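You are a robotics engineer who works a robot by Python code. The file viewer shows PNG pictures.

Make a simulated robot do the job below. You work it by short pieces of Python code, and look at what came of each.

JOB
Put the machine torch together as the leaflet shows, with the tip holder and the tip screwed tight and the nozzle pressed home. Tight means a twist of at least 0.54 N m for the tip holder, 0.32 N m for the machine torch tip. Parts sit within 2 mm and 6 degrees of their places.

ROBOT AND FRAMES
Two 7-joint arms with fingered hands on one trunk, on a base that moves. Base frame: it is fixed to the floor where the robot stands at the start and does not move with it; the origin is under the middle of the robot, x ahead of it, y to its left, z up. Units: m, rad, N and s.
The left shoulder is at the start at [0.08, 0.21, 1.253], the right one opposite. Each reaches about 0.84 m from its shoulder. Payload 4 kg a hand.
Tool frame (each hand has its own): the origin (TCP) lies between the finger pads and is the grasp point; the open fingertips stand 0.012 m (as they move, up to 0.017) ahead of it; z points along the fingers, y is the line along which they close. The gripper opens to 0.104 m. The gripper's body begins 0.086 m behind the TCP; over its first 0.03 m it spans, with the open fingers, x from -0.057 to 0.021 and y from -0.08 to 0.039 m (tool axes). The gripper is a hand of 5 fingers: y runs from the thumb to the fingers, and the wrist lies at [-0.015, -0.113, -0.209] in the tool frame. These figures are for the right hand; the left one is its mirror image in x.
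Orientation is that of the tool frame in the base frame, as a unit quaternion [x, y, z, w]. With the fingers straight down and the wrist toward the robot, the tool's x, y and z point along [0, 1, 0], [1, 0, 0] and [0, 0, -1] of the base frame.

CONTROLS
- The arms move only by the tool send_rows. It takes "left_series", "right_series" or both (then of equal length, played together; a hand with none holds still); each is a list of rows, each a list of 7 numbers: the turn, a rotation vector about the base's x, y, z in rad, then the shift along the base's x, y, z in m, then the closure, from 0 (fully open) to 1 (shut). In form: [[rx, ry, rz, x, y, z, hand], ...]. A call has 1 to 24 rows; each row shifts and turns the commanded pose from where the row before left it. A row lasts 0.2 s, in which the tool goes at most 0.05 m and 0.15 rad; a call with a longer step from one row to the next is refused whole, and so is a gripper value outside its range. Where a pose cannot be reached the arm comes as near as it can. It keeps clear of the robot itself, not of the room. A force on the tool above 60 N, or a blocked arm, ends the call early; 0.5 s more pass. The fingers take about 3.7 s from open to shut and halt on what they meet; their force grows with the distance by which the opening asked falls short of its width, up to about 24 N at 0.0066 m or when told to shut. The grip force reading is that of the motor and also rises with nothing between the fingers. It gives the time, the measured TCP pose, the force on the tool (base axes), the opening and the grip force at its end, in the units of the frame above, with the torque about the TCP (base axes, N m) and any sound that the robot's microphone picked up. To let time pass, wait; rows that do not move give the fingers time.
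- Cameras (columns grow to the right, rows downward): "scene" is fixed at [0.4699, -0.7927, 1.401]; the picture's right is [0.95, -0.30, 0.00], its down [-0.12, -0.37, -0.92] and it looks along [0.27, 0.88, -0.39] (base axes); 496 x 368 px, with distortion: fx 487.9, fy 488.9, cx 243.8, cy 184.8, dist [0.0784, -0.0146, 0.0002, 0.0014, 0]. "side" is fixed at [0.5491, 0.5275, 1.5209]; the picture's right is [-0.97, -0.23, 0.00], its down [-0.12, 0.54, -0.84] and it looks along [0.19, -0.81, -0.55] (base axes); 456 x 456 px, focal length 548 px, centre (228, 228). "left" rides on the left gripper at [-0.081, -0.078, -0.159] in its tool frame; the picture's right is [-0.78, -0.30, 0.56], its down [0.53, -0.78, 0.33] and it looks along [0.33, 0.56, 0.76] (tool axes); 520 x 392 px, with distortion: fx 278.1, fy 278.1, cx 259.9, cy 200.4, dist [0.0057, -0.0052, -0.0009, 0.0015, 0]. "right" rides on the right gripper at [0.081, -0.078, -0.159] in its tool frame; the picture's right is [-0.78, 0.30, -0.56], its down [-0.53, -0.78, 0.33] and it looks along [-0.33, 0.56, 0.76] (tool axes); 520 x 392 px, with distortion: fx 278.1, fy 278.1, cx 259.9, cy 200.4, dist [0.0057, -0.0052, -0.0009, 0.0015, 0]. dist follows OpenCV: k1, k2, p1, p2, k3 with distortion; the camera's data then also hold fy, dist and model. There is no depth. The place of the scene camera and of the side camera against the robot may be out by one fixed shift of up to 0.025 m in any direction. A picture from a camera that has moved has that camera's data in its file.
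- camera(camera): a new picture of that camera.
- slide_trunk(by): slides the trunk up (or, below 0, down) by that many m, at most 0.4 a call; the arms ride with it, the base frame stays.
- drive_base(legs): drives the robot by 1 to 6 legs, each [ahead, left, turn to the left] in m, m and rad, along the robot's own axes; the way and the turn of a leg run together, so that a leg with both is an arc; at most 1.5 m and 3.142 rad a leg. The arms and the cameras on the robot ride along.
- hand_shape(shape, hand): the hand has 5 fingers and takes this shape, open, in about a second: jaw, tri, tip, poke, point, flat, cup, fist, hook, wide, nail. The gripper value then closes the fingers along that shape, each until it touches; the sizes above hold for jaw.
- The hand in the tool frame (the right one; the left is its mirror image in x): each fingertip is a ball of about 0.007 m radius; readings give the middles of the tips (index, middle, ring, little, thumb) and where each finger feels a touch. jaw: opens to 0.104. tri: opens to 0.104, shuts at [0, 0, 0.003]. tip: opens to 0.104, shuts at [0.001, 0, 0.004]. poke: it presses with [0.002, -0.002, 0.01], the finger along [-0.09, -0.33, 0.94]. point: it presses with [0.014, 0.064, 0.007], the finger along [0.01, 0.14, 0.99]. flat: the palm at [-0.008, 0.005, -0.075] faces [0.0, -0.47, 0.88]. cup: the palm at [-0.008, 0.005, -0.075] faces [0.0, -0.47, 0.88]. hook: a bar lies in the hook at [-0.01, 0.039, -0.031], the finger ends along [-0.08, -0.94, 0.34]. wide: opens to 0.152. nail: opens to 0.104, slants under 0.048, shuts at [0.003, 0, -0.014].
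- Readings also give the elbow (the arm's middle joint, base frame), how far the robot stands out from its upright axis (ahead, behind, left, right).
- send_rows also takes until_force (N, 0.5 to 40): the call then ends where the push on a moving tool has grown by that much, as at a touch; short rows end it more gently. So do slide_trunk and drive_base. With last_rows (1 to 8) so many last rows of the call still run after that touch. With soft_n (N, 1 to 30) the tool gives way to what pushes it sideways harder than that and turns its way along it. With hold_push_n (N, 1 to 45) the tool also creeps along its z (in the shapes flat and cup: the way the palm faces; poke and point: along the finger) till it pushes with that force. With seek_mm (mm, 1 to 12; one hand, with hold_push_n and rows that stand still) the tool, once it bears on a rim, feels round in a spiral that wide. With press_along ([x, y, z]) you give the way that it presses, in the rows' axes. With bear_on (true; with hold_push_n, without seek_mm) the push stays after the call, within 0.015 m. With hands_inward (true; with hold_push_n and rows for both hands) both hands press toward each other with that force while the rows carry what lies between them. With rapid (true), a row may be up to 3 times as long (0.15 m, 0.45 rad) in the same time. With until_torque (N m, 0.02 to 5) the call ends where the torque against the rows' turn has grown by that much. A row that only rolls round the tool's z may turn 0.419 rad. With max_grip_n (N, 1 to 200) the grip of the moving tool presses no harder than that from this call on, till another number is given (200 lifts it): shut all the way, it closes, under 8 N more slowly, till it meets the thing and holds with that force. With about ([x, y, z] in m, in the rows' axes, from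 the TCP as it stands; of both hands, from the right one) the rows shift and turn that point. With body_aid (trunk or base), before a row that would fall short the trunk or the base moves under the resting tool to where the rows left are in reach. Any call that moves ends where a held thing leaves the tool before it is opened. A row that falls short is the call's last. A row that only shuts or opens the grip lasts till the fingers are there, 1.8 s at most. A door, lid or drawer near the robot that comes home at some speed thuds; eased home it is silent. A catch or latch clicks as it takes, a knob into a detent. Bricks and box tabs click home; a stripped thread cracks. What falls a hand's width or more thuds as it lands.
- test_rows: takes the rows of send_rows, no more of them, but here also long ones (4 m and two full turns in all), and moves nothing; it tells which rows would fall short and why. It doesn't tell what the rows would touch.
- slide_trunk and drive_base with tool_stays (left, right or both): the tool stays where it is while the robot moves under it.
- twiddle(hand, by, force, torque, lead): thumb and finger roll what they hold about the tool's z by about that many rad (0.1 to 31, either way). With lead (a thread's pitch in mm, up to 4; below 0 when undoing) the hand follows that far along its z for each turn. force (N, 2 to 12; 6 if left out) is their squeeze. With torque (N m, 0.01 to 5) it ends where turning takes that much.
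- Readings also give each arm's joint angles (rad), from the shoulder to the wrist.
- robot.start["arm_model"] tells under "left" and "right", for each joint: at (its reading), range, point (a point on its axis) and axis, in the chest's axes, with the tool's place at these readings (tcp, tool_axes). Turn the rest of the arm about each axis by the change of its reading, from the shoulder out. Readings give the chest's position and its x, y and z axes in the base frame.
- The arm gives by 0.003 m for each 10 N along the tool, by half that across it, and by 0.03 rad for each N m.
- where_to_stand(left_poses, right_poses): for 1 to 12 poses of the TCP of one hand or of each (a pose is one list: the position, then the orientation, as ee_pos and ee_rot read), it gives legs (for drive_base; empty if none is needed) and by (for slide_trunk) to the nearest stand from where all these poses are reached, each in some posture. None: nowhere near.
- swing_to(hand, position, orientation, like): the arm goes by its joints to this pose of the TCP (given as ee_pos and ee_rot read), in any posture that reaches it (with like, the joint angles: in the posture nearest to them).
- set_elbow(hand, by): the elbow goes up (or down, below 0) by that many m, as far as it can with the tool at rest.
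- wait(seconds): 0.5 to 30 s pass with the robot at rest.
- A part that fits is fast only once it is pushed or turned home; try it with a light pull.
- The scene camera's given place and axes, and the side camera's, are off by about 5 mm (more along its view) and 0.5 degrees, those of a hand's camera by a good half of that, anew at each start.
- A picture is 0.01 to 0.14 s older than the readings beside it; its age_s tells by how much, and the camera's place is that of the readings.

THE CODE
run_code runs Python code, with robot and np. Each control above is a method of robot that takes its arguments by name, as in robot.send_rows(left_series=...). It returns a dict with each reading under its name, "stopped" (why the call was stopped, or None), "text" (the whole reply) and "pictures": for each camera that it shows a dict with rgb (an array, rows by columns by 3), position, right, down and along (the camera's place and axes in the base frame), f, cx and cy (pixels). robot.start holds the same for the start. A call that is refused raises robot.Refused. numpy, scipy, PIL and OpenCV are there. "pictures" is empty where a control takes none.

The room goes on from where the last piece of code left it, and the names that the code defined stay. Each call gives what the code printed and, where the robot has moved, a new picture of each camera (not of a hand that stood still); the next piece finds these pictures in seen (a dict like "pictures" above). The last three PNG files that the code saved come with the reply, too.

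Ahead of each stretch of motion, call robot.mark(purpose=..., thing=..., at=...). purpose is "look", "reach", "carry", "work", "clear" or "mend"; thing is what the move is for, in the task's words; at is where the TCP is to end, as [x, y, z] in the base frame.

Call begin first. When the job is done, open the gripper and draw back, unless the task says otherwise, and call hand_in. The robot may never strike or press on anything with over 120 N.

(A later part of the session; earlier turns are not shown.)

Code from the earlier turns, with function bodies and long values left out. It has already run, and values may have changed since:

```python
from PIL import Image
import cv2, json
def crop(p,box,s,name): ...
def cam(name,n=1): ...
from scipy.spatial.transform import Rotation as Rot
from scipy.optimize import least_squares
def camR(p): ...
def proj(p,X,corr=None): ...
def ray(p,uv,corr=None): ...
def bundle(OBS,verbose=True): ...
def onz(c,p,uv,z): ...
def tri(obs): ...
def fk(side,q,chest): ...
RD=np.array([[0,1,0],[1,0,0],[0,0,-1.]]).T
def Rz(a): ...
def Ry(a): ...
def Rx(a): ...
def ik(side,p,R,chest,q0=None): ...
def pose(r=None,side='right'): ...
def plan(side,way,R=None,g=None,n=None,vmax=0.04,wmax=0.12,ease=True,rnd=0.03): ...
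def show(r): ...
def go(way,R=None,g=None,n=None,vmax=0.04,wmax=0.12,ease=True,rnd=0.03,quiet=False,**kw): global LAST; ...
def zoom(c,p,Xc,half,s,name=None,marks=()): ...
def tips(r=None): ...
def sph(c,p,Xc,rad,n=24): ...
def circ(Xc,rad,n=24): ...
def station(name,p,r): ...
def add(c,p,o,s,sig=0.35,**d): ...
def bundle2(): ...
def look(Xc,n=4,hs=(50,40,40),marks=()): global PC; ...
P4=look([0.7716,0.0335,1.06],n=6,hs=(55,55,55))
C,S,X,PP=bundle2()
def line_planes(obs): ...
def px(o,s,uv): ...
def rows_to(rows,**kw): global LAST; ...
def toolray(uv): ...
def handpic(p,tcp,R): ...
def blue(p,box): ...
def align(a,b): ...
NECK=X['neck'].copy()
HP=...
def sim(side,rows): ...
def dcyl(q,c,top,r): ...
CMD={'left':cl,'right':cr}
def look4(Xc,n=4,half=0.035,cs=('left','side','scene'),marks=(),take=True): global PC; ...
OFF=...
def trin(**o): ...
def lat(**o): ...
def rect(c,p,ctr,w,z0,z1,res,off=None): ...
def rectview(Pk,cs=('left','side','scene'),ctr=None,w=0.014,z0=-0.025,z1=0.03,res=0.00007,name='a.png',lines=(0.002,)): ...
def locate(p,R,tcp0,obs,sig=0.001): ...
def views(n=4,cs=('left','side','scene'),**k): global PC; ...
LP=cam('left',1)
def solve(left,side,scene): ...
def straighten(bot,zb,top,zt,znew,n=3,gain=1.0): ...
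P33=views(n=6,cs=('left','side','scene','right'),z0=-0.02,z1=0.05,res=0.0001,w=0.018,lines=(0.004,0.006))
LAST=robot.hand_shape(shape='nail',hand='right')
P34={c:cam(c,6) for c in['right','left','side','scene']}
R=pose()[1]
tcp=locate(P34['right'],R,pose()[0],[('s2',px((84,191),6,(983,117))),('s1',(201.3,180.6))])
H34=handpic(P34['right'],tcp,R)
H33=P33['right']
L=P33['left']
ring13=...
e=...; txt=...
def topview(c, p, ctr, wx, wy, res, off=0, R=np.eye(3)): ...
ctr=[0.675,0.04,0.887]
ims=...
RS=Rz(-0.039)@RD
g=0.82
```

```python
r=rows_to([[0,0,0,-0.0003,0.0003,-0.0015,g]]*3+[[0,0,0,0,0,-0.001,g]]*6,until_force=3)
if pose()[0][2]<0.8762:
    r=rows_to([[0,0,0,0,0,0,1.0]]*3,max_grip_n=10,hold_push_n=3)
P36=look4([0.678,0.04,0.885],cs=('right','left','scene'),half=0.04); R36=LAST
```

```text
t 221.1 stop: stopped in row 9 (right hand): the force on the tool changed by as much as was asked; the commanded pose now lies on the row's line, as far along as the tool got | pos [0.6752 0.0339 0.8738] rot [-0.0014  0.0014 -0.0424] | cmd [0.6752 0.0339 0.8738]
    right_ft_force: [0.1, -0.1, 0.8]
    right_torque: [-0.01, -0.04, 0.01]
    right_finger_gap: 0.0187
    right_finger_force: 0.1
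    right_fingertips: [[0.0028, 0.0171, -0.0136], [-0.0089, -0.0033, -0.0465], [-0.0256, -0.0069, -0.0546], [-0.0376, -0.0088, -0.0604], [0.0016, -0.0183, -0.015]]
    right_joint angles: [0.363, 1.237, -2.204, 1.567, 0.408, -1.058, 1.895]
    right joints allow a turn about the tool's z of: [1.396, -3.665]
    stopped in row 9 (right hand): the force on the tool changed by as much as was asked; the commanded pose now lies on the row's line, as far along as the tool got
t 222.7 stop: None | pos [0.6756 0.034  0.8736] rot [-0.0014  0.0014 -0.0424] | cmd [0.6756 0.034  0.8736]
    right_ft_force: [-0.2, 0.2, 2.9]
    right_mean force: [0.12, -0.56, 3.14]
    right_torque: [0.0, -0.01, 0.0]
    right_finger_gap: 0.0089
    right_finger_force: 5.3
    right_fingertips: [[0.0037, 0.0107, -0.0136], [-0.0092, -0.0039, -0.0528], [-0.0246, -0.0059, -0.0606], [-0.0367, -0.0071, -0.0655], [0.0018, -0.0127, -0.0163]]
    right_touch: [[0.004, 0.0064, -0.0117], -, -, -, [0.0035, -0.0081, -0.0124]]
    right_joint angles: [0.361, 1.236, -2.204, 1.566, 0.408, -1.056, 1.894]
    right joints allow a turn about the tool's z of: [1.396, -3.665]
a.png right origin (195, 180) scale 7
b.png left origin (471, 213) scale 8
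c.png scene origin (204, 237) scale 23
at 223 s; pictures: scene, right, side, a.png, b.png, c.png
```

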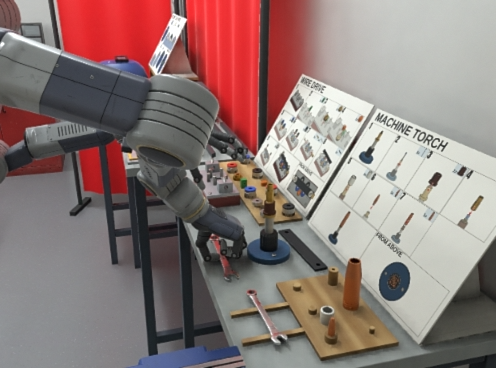

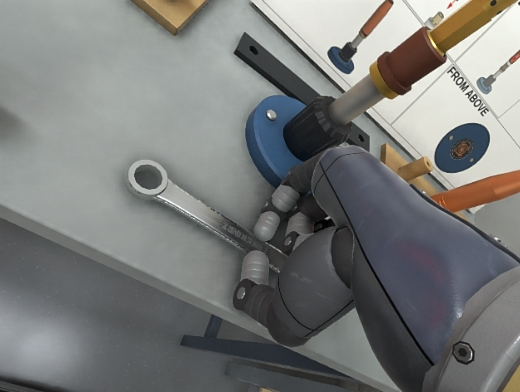

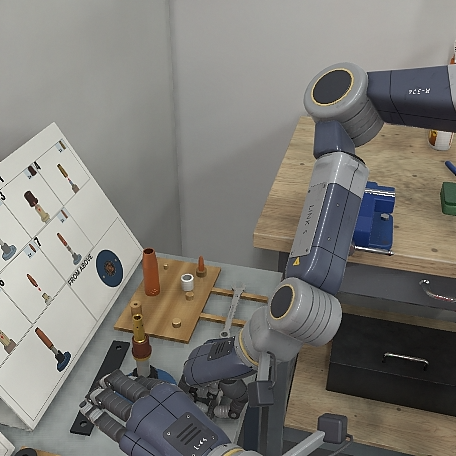

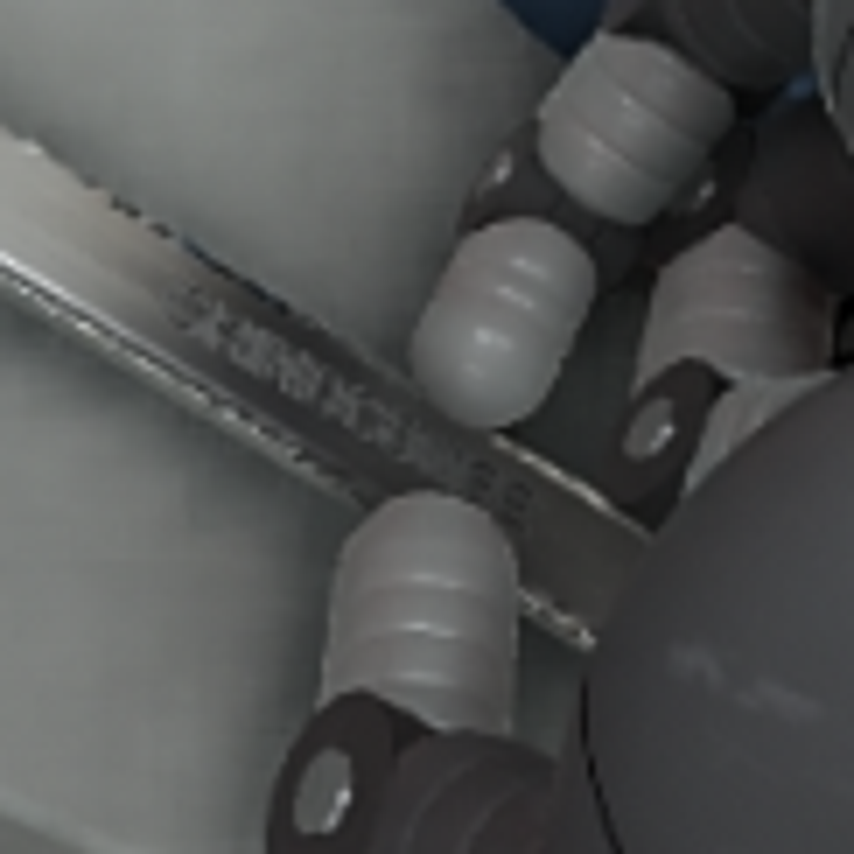

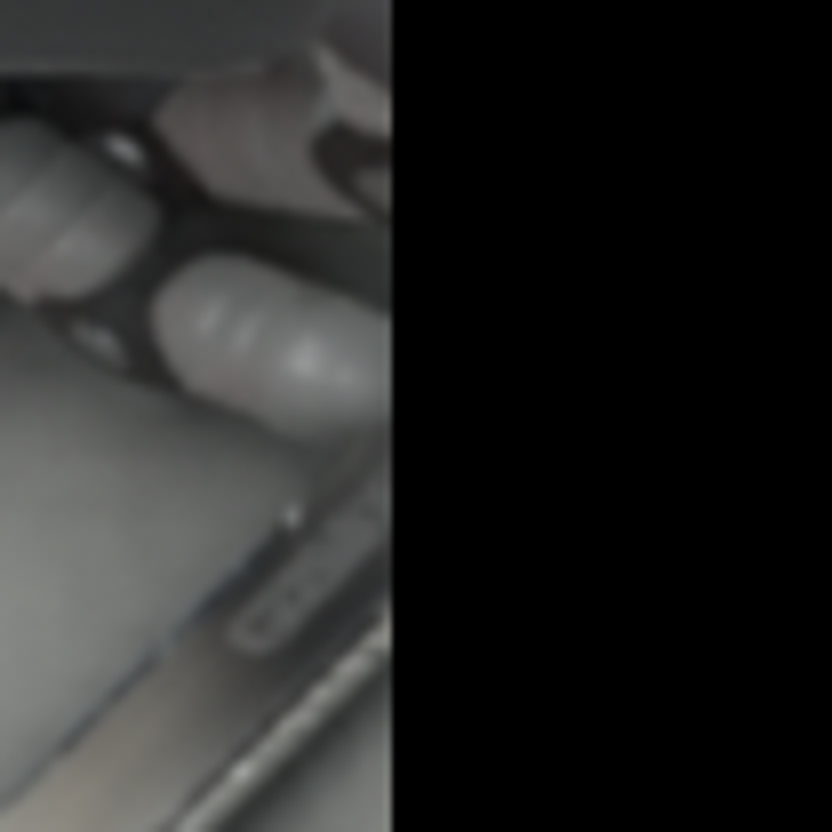

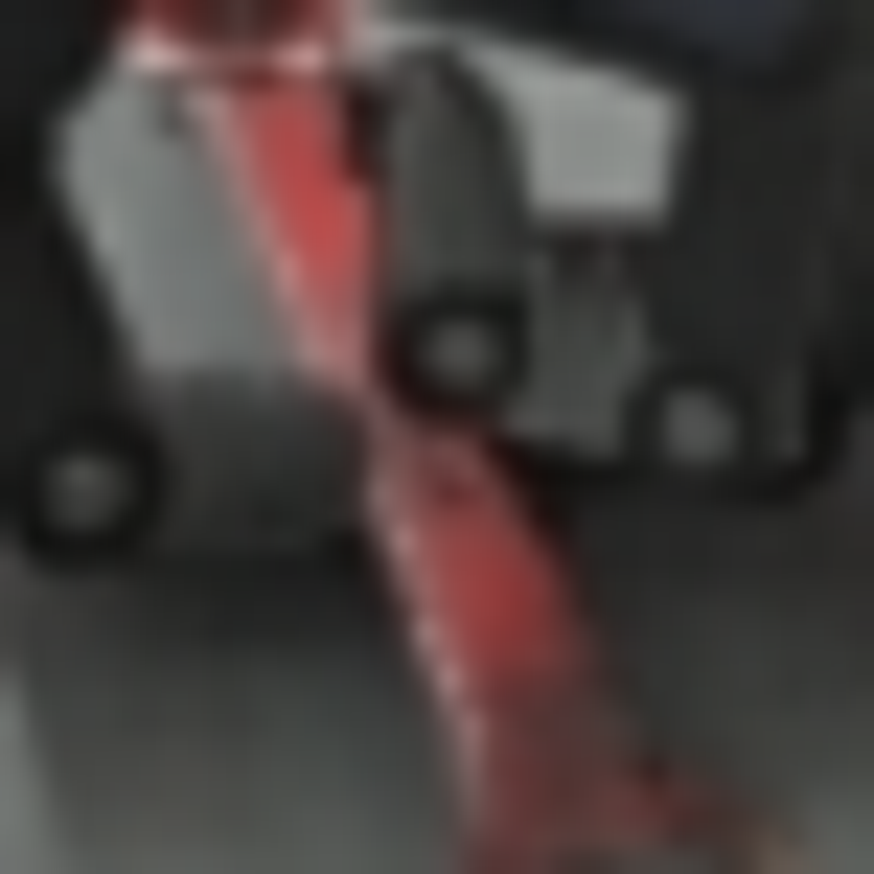

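```python
SP13=dict(p=np.array([0.6752,0.034,0.8736]),R=RS.copy())
robot.mark(purpose='carry',thing='13 mm spanner',at=[0.675,0.034,0.89])
r=rows_to([[0,0,0,0,0,0,1.0]]+[[0,0,0,0,0,0.008,1.0]]*2,max_grip_n=16)
P37=look4([0.678,0.07,0.9],cs=('right','left','scene'),half=0.065); R37=LAST
```

```text
t 223.7 stop: None | pos [0.6735 0.0344 0.8886] rot [-0.0014  0.0014 -0.0424] | cmd [0.6756 0.034  0.8896]
    right_ft_force: [0.6, 0.0, -0.1]
    right_torque: [-0.01, 0.0, 0.01]
    right_finger_gap: 0.0077
    right_finger_force: 8.8
    right_fingertips: [[0.0045, 0.0098, -0.0139], [-0.0088, -0.0035, -0.0521], [-0.0246, -0.0059, -0.0606], [-0.0365, -0.0075, -0.0667], [0.0028, -0.0129, -0.0149]]
    right_touch: [[0.0022, 0.0052, -0.01], -, -, -, [0.0026, -0.0083, -0.0099]]
    right_joint angles: [0.377, 1.265, -2.183, 1.609, 0.433, -1.08, 1.874]
    right joints allow a turn about the tool's z of: [1.396, -3.84]
a.png right origin (114, 112) scale 4
b.png left origin (400, 190) scale 5
c.png scene origin (188, 212) scale 14
at 224 s; pictures: scene, right, side, a.png, b.png, c.png
```

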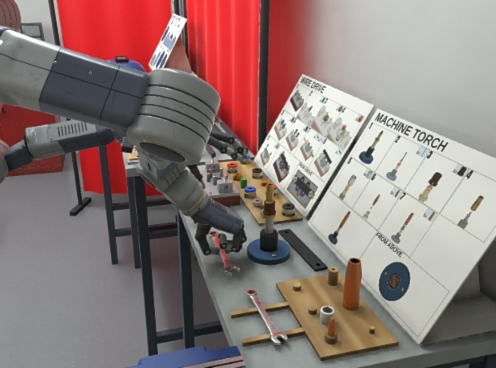

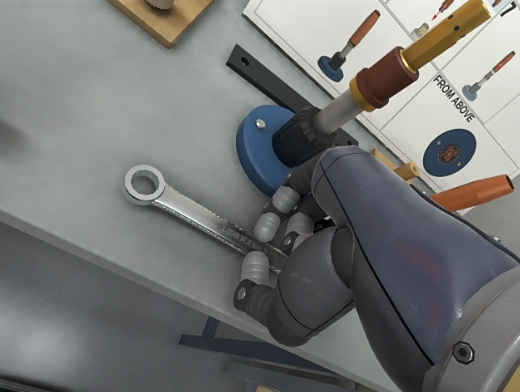

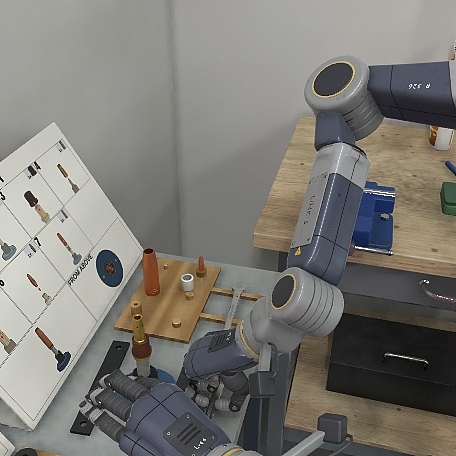

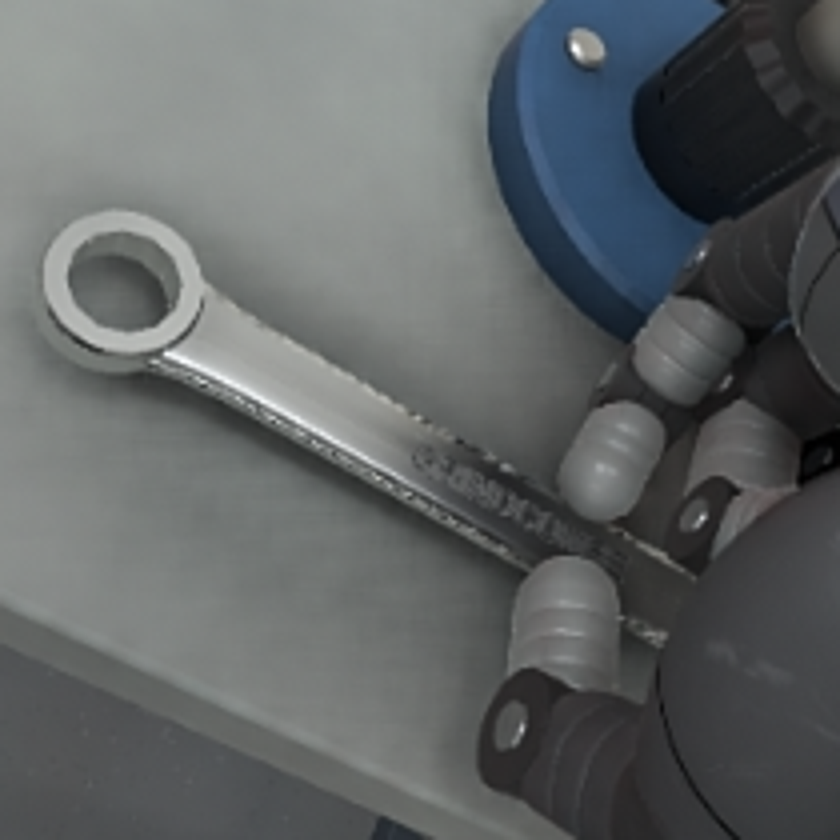

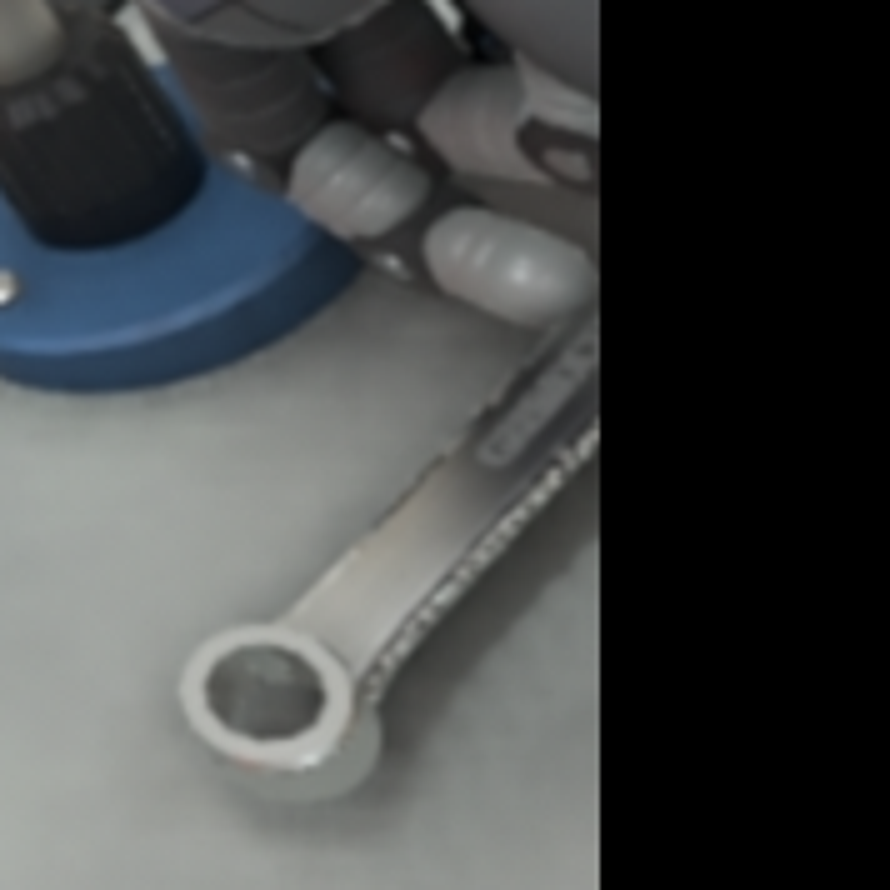

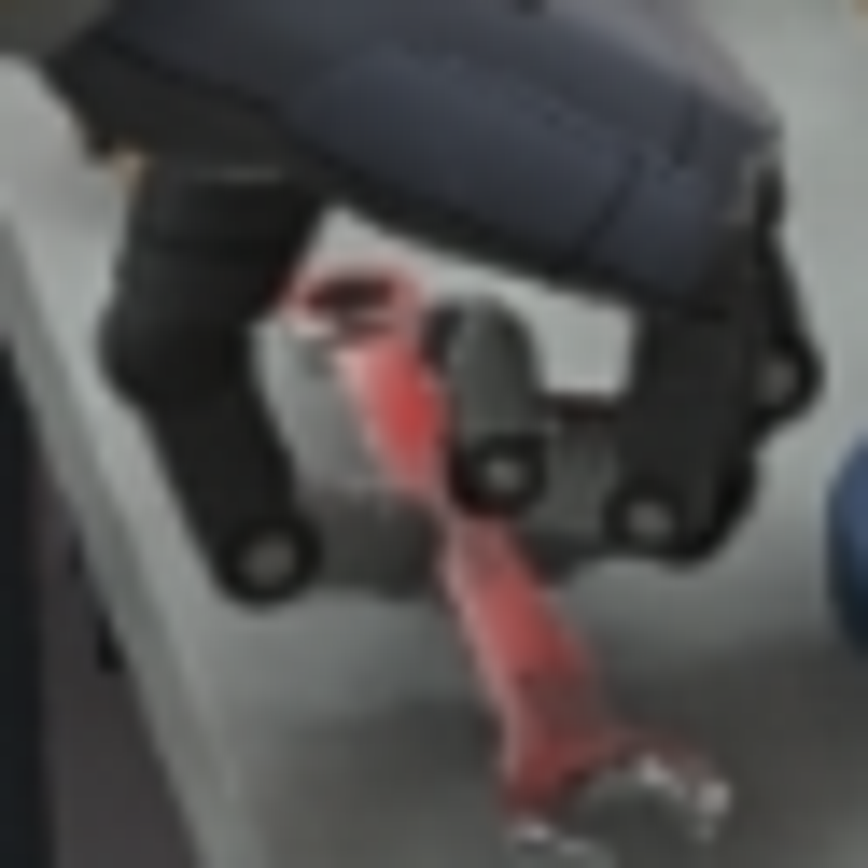

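```python
CMD['right']['p']=np.array([0.6748,0.0341,0.8892]); CMD['right']['R']=pose()[1]; c=CMD['right']
H=handpic(P37['right'],c['p'],c['R'])
x,e=tri([('right',H,px((114,112),4,(123,281))),('left',LP,px((400,190),5,(265,691))-OFF['left']),('scene',P37['scene'],px((188,212),14,(348,295)))])
ringT=c['R'].T@(x-c['p']); print(x,e,ringT)
psi=np.radians(41.5); RW=Rz(psi)@RD
tg=NECK+[0,0,0.0273+0.0085+0.007]-RW@ringT; print(tg)
robot.mark(purpose='carry',thing='13 mm spanner',at=[float(v) for v in tg])
way=[[0.676,0.028,1.055],[0.78,-0.03,1.06],tg]
rows,_=plan('right',way,RW,n=20); t=robot.test_rows(right_series=rows)['text']; print(t)
for p,R in sim('right',rows)[::2]:
    pts=[(p+R@np.array(a),r) for a,r in HP]+[(p+R@np.array([s,0,-0.01]),0.012) for s in(-0.08,-0.04,0.04,0.082)]
    print(round(min(dcyl(q,NECK,1.035,.008)-r for q,r in pts),3),end=' ')
```

```text
[0.6745 0.1162 0.8999] [0.001, 0.001, 0.0002] [ 0.082  -0.0038 -0.0109]
[ 0.829  -0.0262  1.0392]
every row is in reach
right fingertips at the last pose, as now bent (base frame): [[0.834, -0.015, 1.052], [0.832, -0.034, 1.09], [0.841, -0.048, 1.098], [0.848, -0.057, 1.104], [0.817, -0.031, 1.053]]
0.029 0.029 0.029 0.029 0.033 0.031 0.027 0.026 0.01 0.003
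at 224 s; pictures: scene, side
```

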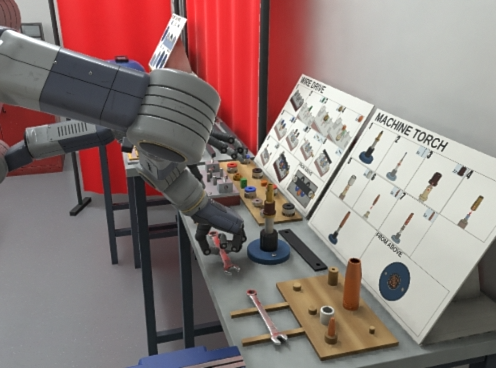

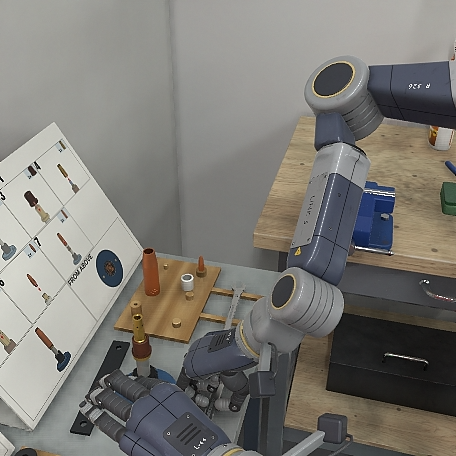

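```python
tg=tg+[0,0,0.009]
go([[0.676,0.028,1.06],[0.78,-0.03,1.07],tg],RW,n=18)
P38=views(n=6,cs=('left','side','scene','right'),z0=0.0,z1=0.075,res=0.00011,w=0.02,lines=(0.006,0.0102)); R38=LAST
crop(P38['right'],(100,140,300,290),6,'b.png')
zoom('left',P38['left'],NECK+[0.03,-0.03,0.05],50,9,'c.png');
```

```text
t 227.6 stop: None | pos [ 0.8296 -0.0262  1.0467] rot [ 0.0087 -0.0029  0.7258] | cmd [ 0.829  -0.0262  1.0482]
    right_ft_force: [-1.1, -0.5, -0.7]
    right_torque: [-0.01, 0.03, -0.01]
    right_finger_gap: 0.0031
    right_finger_force: 15.7
    right_fingertips: [[0.0033, 0.0077, -0.0145], [-0.0088, -0.0023, -0.0594], [-0.0253, -0.0049, -0.0644], [-0.0369, -0.0061, -0.0706], [0.0021, -0.0124, -0.0138]]
    right_touch: [[0.0035, 0.0035, -0.0119], -, -, -, [-0.0016, -0.0078, -0.007]]
    right_joint angles: [0.578, 1.576, -1.868, 1.183, 1.831, -0.656, -0.218]
    right joints allow a turn about the tool's z of: [0.175, -1.047]
left right = [-0.5323 -0.8466]
side right = [-0.9119 -0.4104]
scene right = [ 0.9392 -0.3434]
right right = [ 0.6729 -0.7398]
panel width 365 mm/px 0.11
c.png left origin (292, 39) scale 9
at 228 s; pictures: scene, right, side, a.png, b.png, c.png
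```

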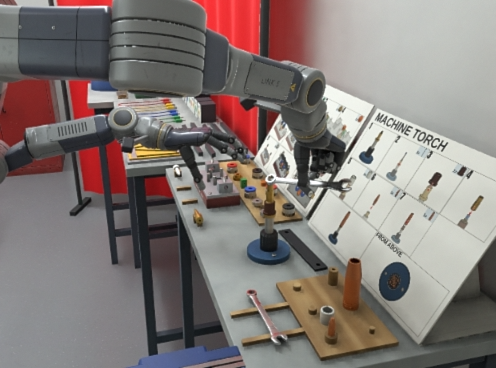

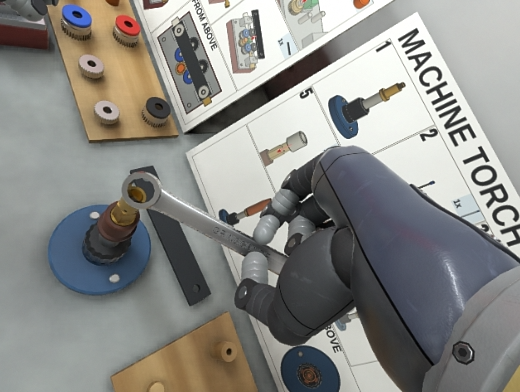

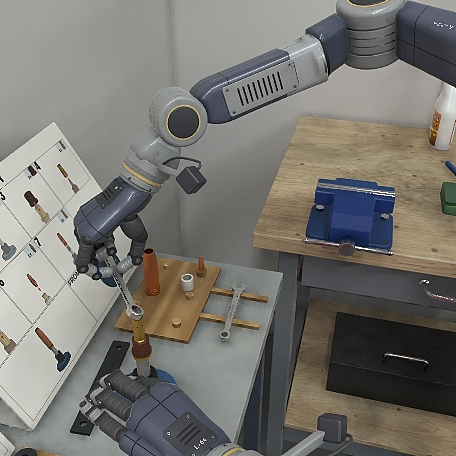

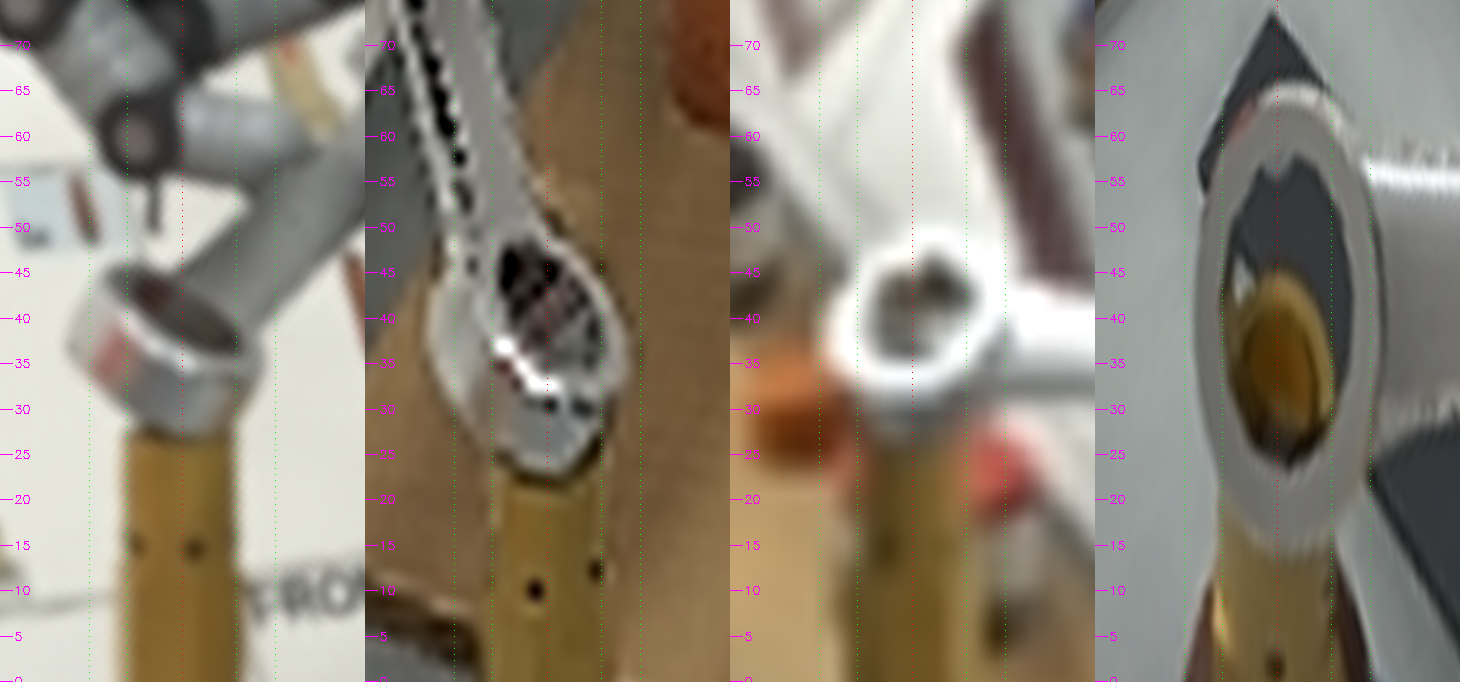

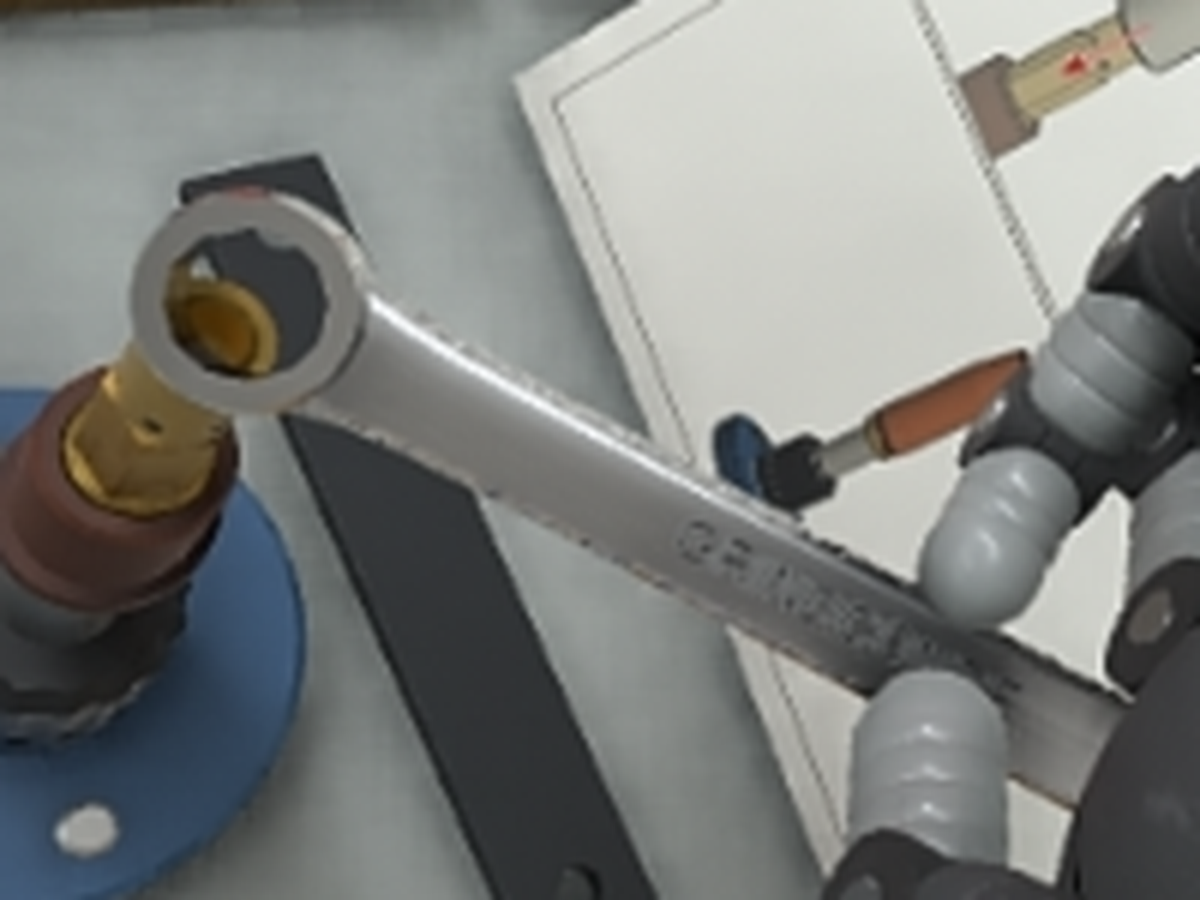

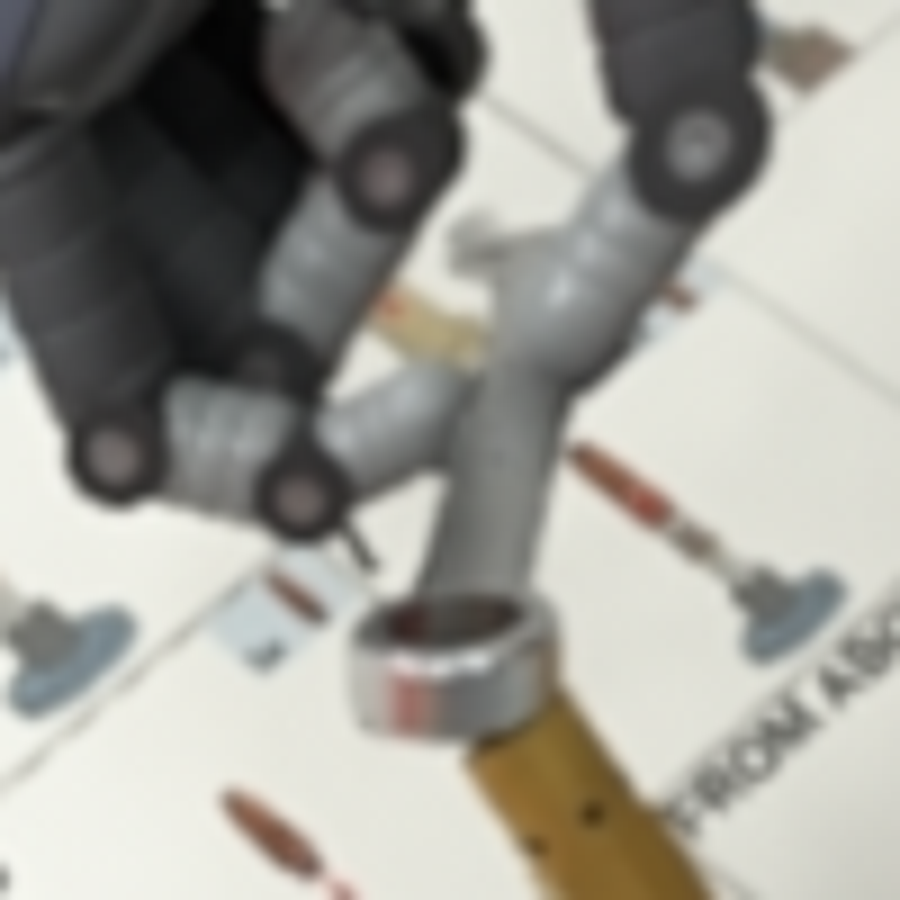

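```python
c=CMD['right']; c['R']=pose()[1]; c['p']=np.array([0.8293,-0.0262,1.0472])
H=handpic(P38['right'],c['p'],c['R'])
def ringfit(obs,c0,n0,r):
    # obs: (cam, picture, [pixels on a circle of radius r])
    def f(x):
        n=np.r_[x[3:5],1.]; n/=np.linalg.norm(n); a=np.cross(n,[1,0,0]); a/=np.linalg.norm(a); b=np.cross(n,a)
        t=np.linspace(0,2*np.pi,720); out=[]
        W=x[:3]+r*(np.outer(np.cos(t),a)+np.outer(np.sin(t),b))
        for cc,p,uvs in obs:
            U=proj(p,W,C[cc]); m=U.mean(0)
            for uv in uvs:
                d=np.linalg.norm(U-uv,axis=1); k=d.argmin(); tg_=U[(k+1)%719]-U[k-1 if k else 718]; nn=np.array([tg_[1],-tg_[0]])/np.linalg.norm(tg_)
                out.append(nn@(uv-U[k]))
        return np.array(out)
    s=least_squares(f,np.r_[c0,n0],x_scale=[.001]*3+[.1]*2); n=np.r_[s.x[3:5],1.]
    print('rms',np.sqrt(np.mean(s.fun**2))); return s.x[:3],n/np.linalg.norm(n)
oL=lambda uv:px((292,39),9,uv)-OFF['left']; oR=lambda uv:px((100,140),6,uv)
x0,e=tri([('right',H,oR((246,304))),('left',LP,oL((456,622)))]); print(x0-NECK,e)
rc,rn=ringfit([('left',LP,[oL(u) for u in((385,629),(528,612),(455,595),(455,648),(410,606),(500,597),(410,645),(505,635))]),('right',H,[oR(u) for u in((166,300),(326,300),(246,229),(246,379),(187,250),(305,251),(188,357),(303,357))])],x0,[-0.4,-0.3],0.0072)
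print(rc-NECK,rn,np.degrees(np.arccos(rn[2])))
pin=c['p']+c['R']@np.array([0.002,-0.002,-0.0095]); ax_=(rc-0.004*rn)-pin; print(np.linalg.norm(ax_),ax_/np.linalg.norm(ax_),rn@ax_/np.linalg.norm(ax_))
print('tool',c['R'].T@(rc-c['p']),c['R'].T@rn)
```

```text
[ 0.0011 -0.0008  0.04  ] [0.0007, 0.0007]
rms 0.50942869806231
[ 0.0014 -0.0005  0.0403] [-0.4291 -0.2602  0.865 ] 30.12191586515133
0.07967847159533302 [-0.6475  0.7455 -0.1581] -0.05295774511732599
tool [ 0.081  -0.0032  0.0002] [ 0.0962 -0.4888 -0.8671]
at 228 s; pictures: none, as the robot has not moved
```

```python
def plan_about(ptT,target,R,n,lift=0.0,g=None):
    c=CMD['right']; p0=c['p']+c['R']@ptT; rv=Rot.from_matrix(R@c['R'].T).as_rotvec(); rows=[]; prev=c['p']; up=0
    for i in range(1,n+1):
        t=i/n; u=3*t*t-2*t**3
        Ri=Rot.from_rotvec(rv*u).as_matrix()@c['R']; p=p0+(target-p0)*u+np.array([0,0,lift*np.sin(np.pi*t)**0.5 if i<n else 0])-Ri@ptT
        rows.append(list(rv*(u-up))+list(p-prev)+[c['g'] if g is None else g]); prev=p; up=u
    return [[float(v) for v in r] for r in rows]
def frame(a,n):
    a=a/np.linalg.norm(a); n=n-0.6*(n@a)*a; n/=np.linalg.norm(n); a=a-(a@n)*n; a/=np.linalg.norm(a); return np.c_[a,np.cross(n,a),n]
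Fs=frame(ax_,rn); FT_=c['R'].T@Fs; ringT=c['R'].T@(rc-c['p'])
RW=Rz(np.radians(101.5))@FT_.T
rows=plan_about(ringT,NECK+[0,0,0.0415],RW,9,lift=0.005)
t=robot.test_rows(right_series=rows)['text']; print(t)
if 'every row is in reach' in t:
    robot.mark(purpose='carry',thing='13 mm spanner',at=[float(v) for v in NECK+[0,0,0.0415]-RW@ringT])
    rows_to(rows,max_grip_n=7)
P39=views(n=4,cs=('left','side','scene','right'),z0=0.0,z1=0.065,res=0.00011,w=0.02,lines=(0.006,0.0102)); R39=LAST
crop(P39['right'],(100,140,300,290),6,'b.png')
zoom('left',P39['left'],NECK+[0.01,-0.06,0.04],(70,55),7,'c.png');
```

```text
every row is in reach
right fingertips at the last pose, as now bent (base frame): [[0.798, -0.04, 1.046], [0.813, -0.056, 1.088], [0.816, -0.073, 1.092], [0.82, -0.085, 1.097], [0.779, -0.046, 1.055]]
t 229.8 stop: None | pos [ 0.7841 -0.0455  1.0366] rot [0.0945 0.5243 0.1576] | cmd [ 0.7848 -0.0463  1.037 ]
    right_ft_force: [0.5, 0.3, -0.4]
    right_torque: [0.02, -0.01, -0.02]
    right_finger_gap: 0.0059
    right_finger_force: 7.2
    right_fingertips: [[0.0032, 0.0115, -0.012], [-0.0088, -0.0023, -0.0594], [-0.0253, -0.0049, -0.0644], [-0.0369, -0.0061, -0.0706], [0.0028, -0.0123, -0.0157]]
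    right_touch: [[-0.0004, 0.0065, -0.0073], -, -, -, [-0.0008, -0.0055, -0.0089]]
    right_joint angles: [0.396, 1.648, -1.988, 0.956, 1.965, -1.115, 0.349]
    right joints allow a turn about the tool's z of: [1.396, -1.047]
left right = [-0.5323 -0.8466]
side right = [-0.9119 -0.4104]
scene right = [ 0.9392 -0.3434]
right right = [0.7852 0.6192]
panel width 365 mm/px 0.11
c.png left origin (309, 18) scale 7
at 230 s; pictures: scene, right, side, a.png, b.png, c.png
```

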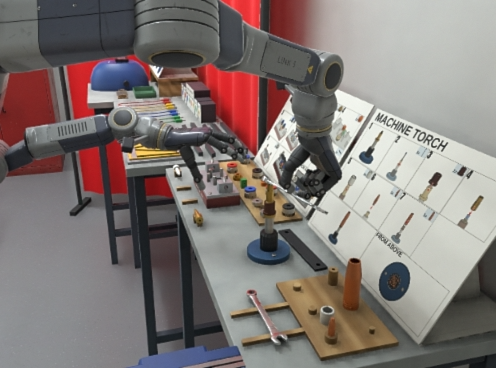

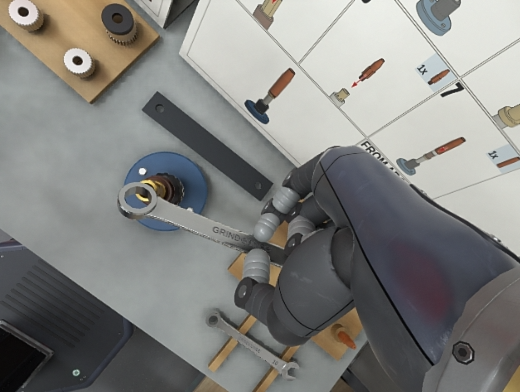

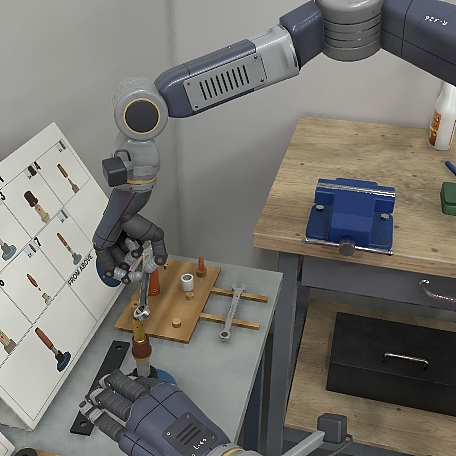

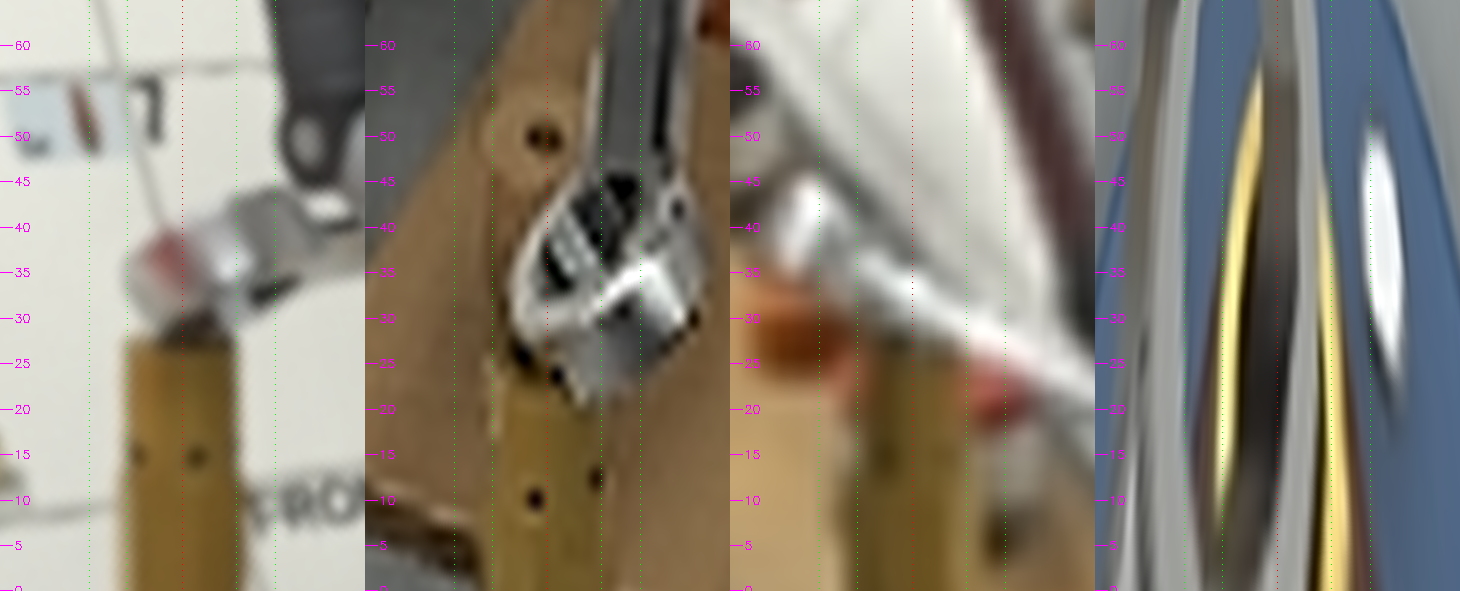

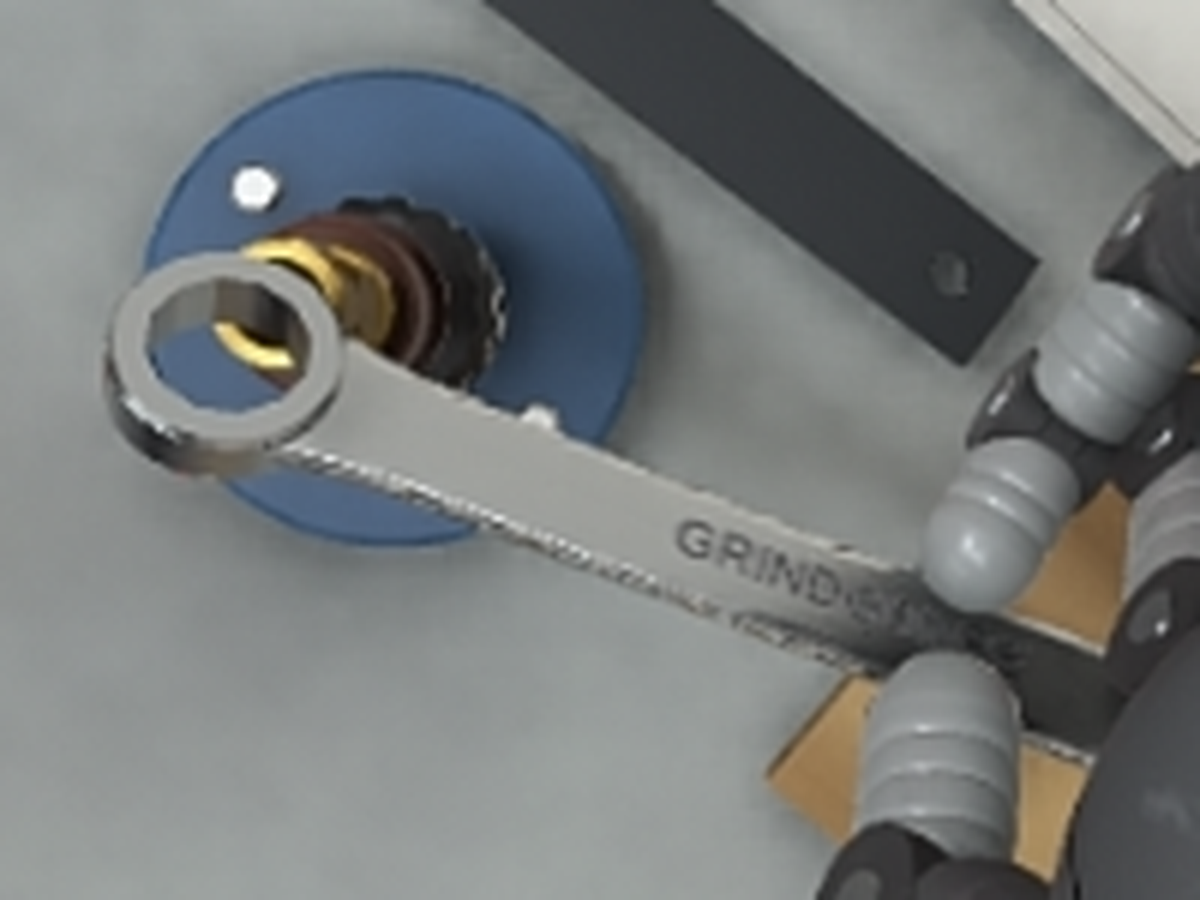

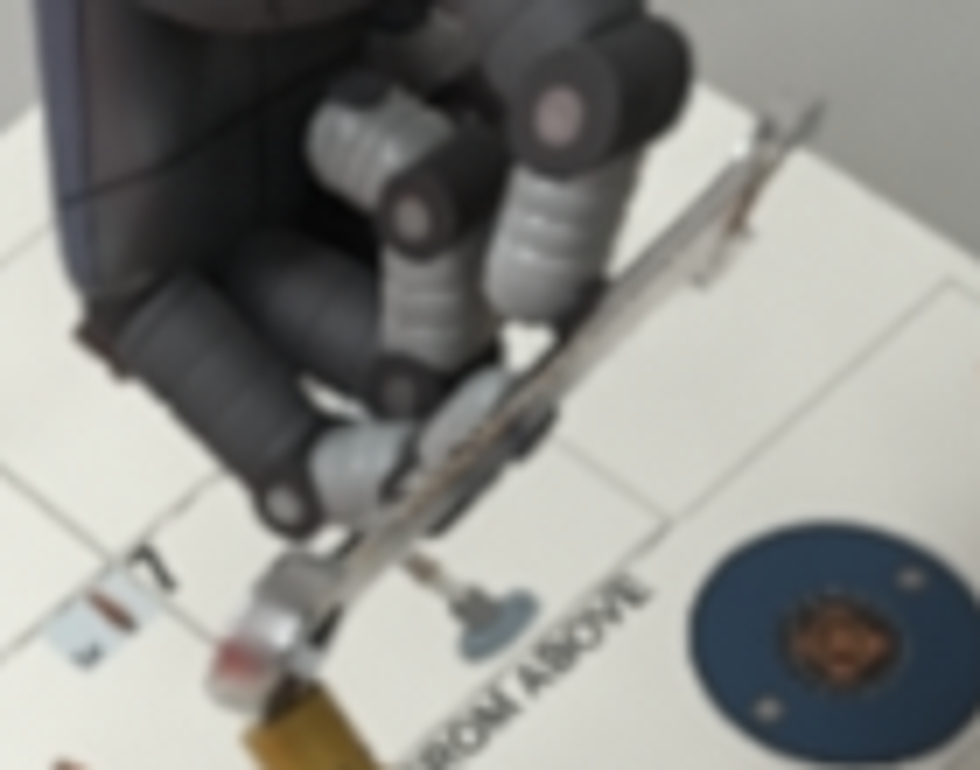

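```python
c=CMD['right']; c['R']=pose()[1]; c['p']=(c['p']*2+pose()[0])/3
H=handpic(P39['right'],c['p'],c['R'])
def unrect(cn,p,u,z):
    d=np.r_[(NECK-p['position'])[:2],0]; d/=np.linalg.norm(d); return proj(p,NECK+u/1000*np.array([d[1],-d[0],0])+[0,0,z/1000],C[cn])[0]
x0,e=tri([('right',H,oR((228,346))),('left',LP,unrect('left',LP,2.8,40.3)),('side',P39['side'],unrect('side',P39['side'],4.3,38.8))]); print(x0-NECK,e)
rc,rn=ringfit([('left',LP,[unrect('left',LP,*u) for u in((-6.2,35.3),(11.5,44.6),(2.5,41.2))]),
 ('side',P39['side'],[unrect('side',P39['side'],*u) for u in((-4,32),(1,29.5),(8,33),(12,38.5),(-2,40),(3,45.5))]),
 ('right',H,[oR(u) for u in((110,350),(343,345),(228,252),(225,440),(143,281),(310,277),(143,414),(310,410))])],x0,[0.6,0.2],0.0103)
print(rc-NECK,rn,np.degrees(np.arccos(rn[2])))
pin=c['p']+c['R']@np.array([0.001,0.0005,-0.008]); ax_=(rc-0.004*rn)-pin; print(np.linalg.norm(ax_),ax_/np.linalg.norm(ax_),rn@ax_/np.linalg.norm(ax_))
print('tool',c['R'].T@(rc-c['p']),c['R'].T@rn)
zoom('side',P39['side'],pin,25,18,'a.png'); zoom('left',P39['left'],pin,25,18,'b.png'); zoom('scene',P39['scene'],pin,40,12,'c.png');
```

```text
[-0.0044 -0.0006  0.0405] [0.0003, 0.0004, 0.0004]
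rms 0.37219171707696774
[-0.0042 -0.0008  0.0401] [0.4612 0.1826 0.8683] 29.73791948580142
0.08009363760788306 [-0.2898  0.9571  0.0025] 0.04325304180973366
tool [ 0.0803 -0.0061  0.0035] [ 0.2346 -0.0003 -0.9721]
a.png side origin (120, 248) scale 18
b.png left origin (363, 43) scale 18
c.png scene origin (254, 154) scale 12
at 230 s; pictures: a.png, b.png, c.png
```

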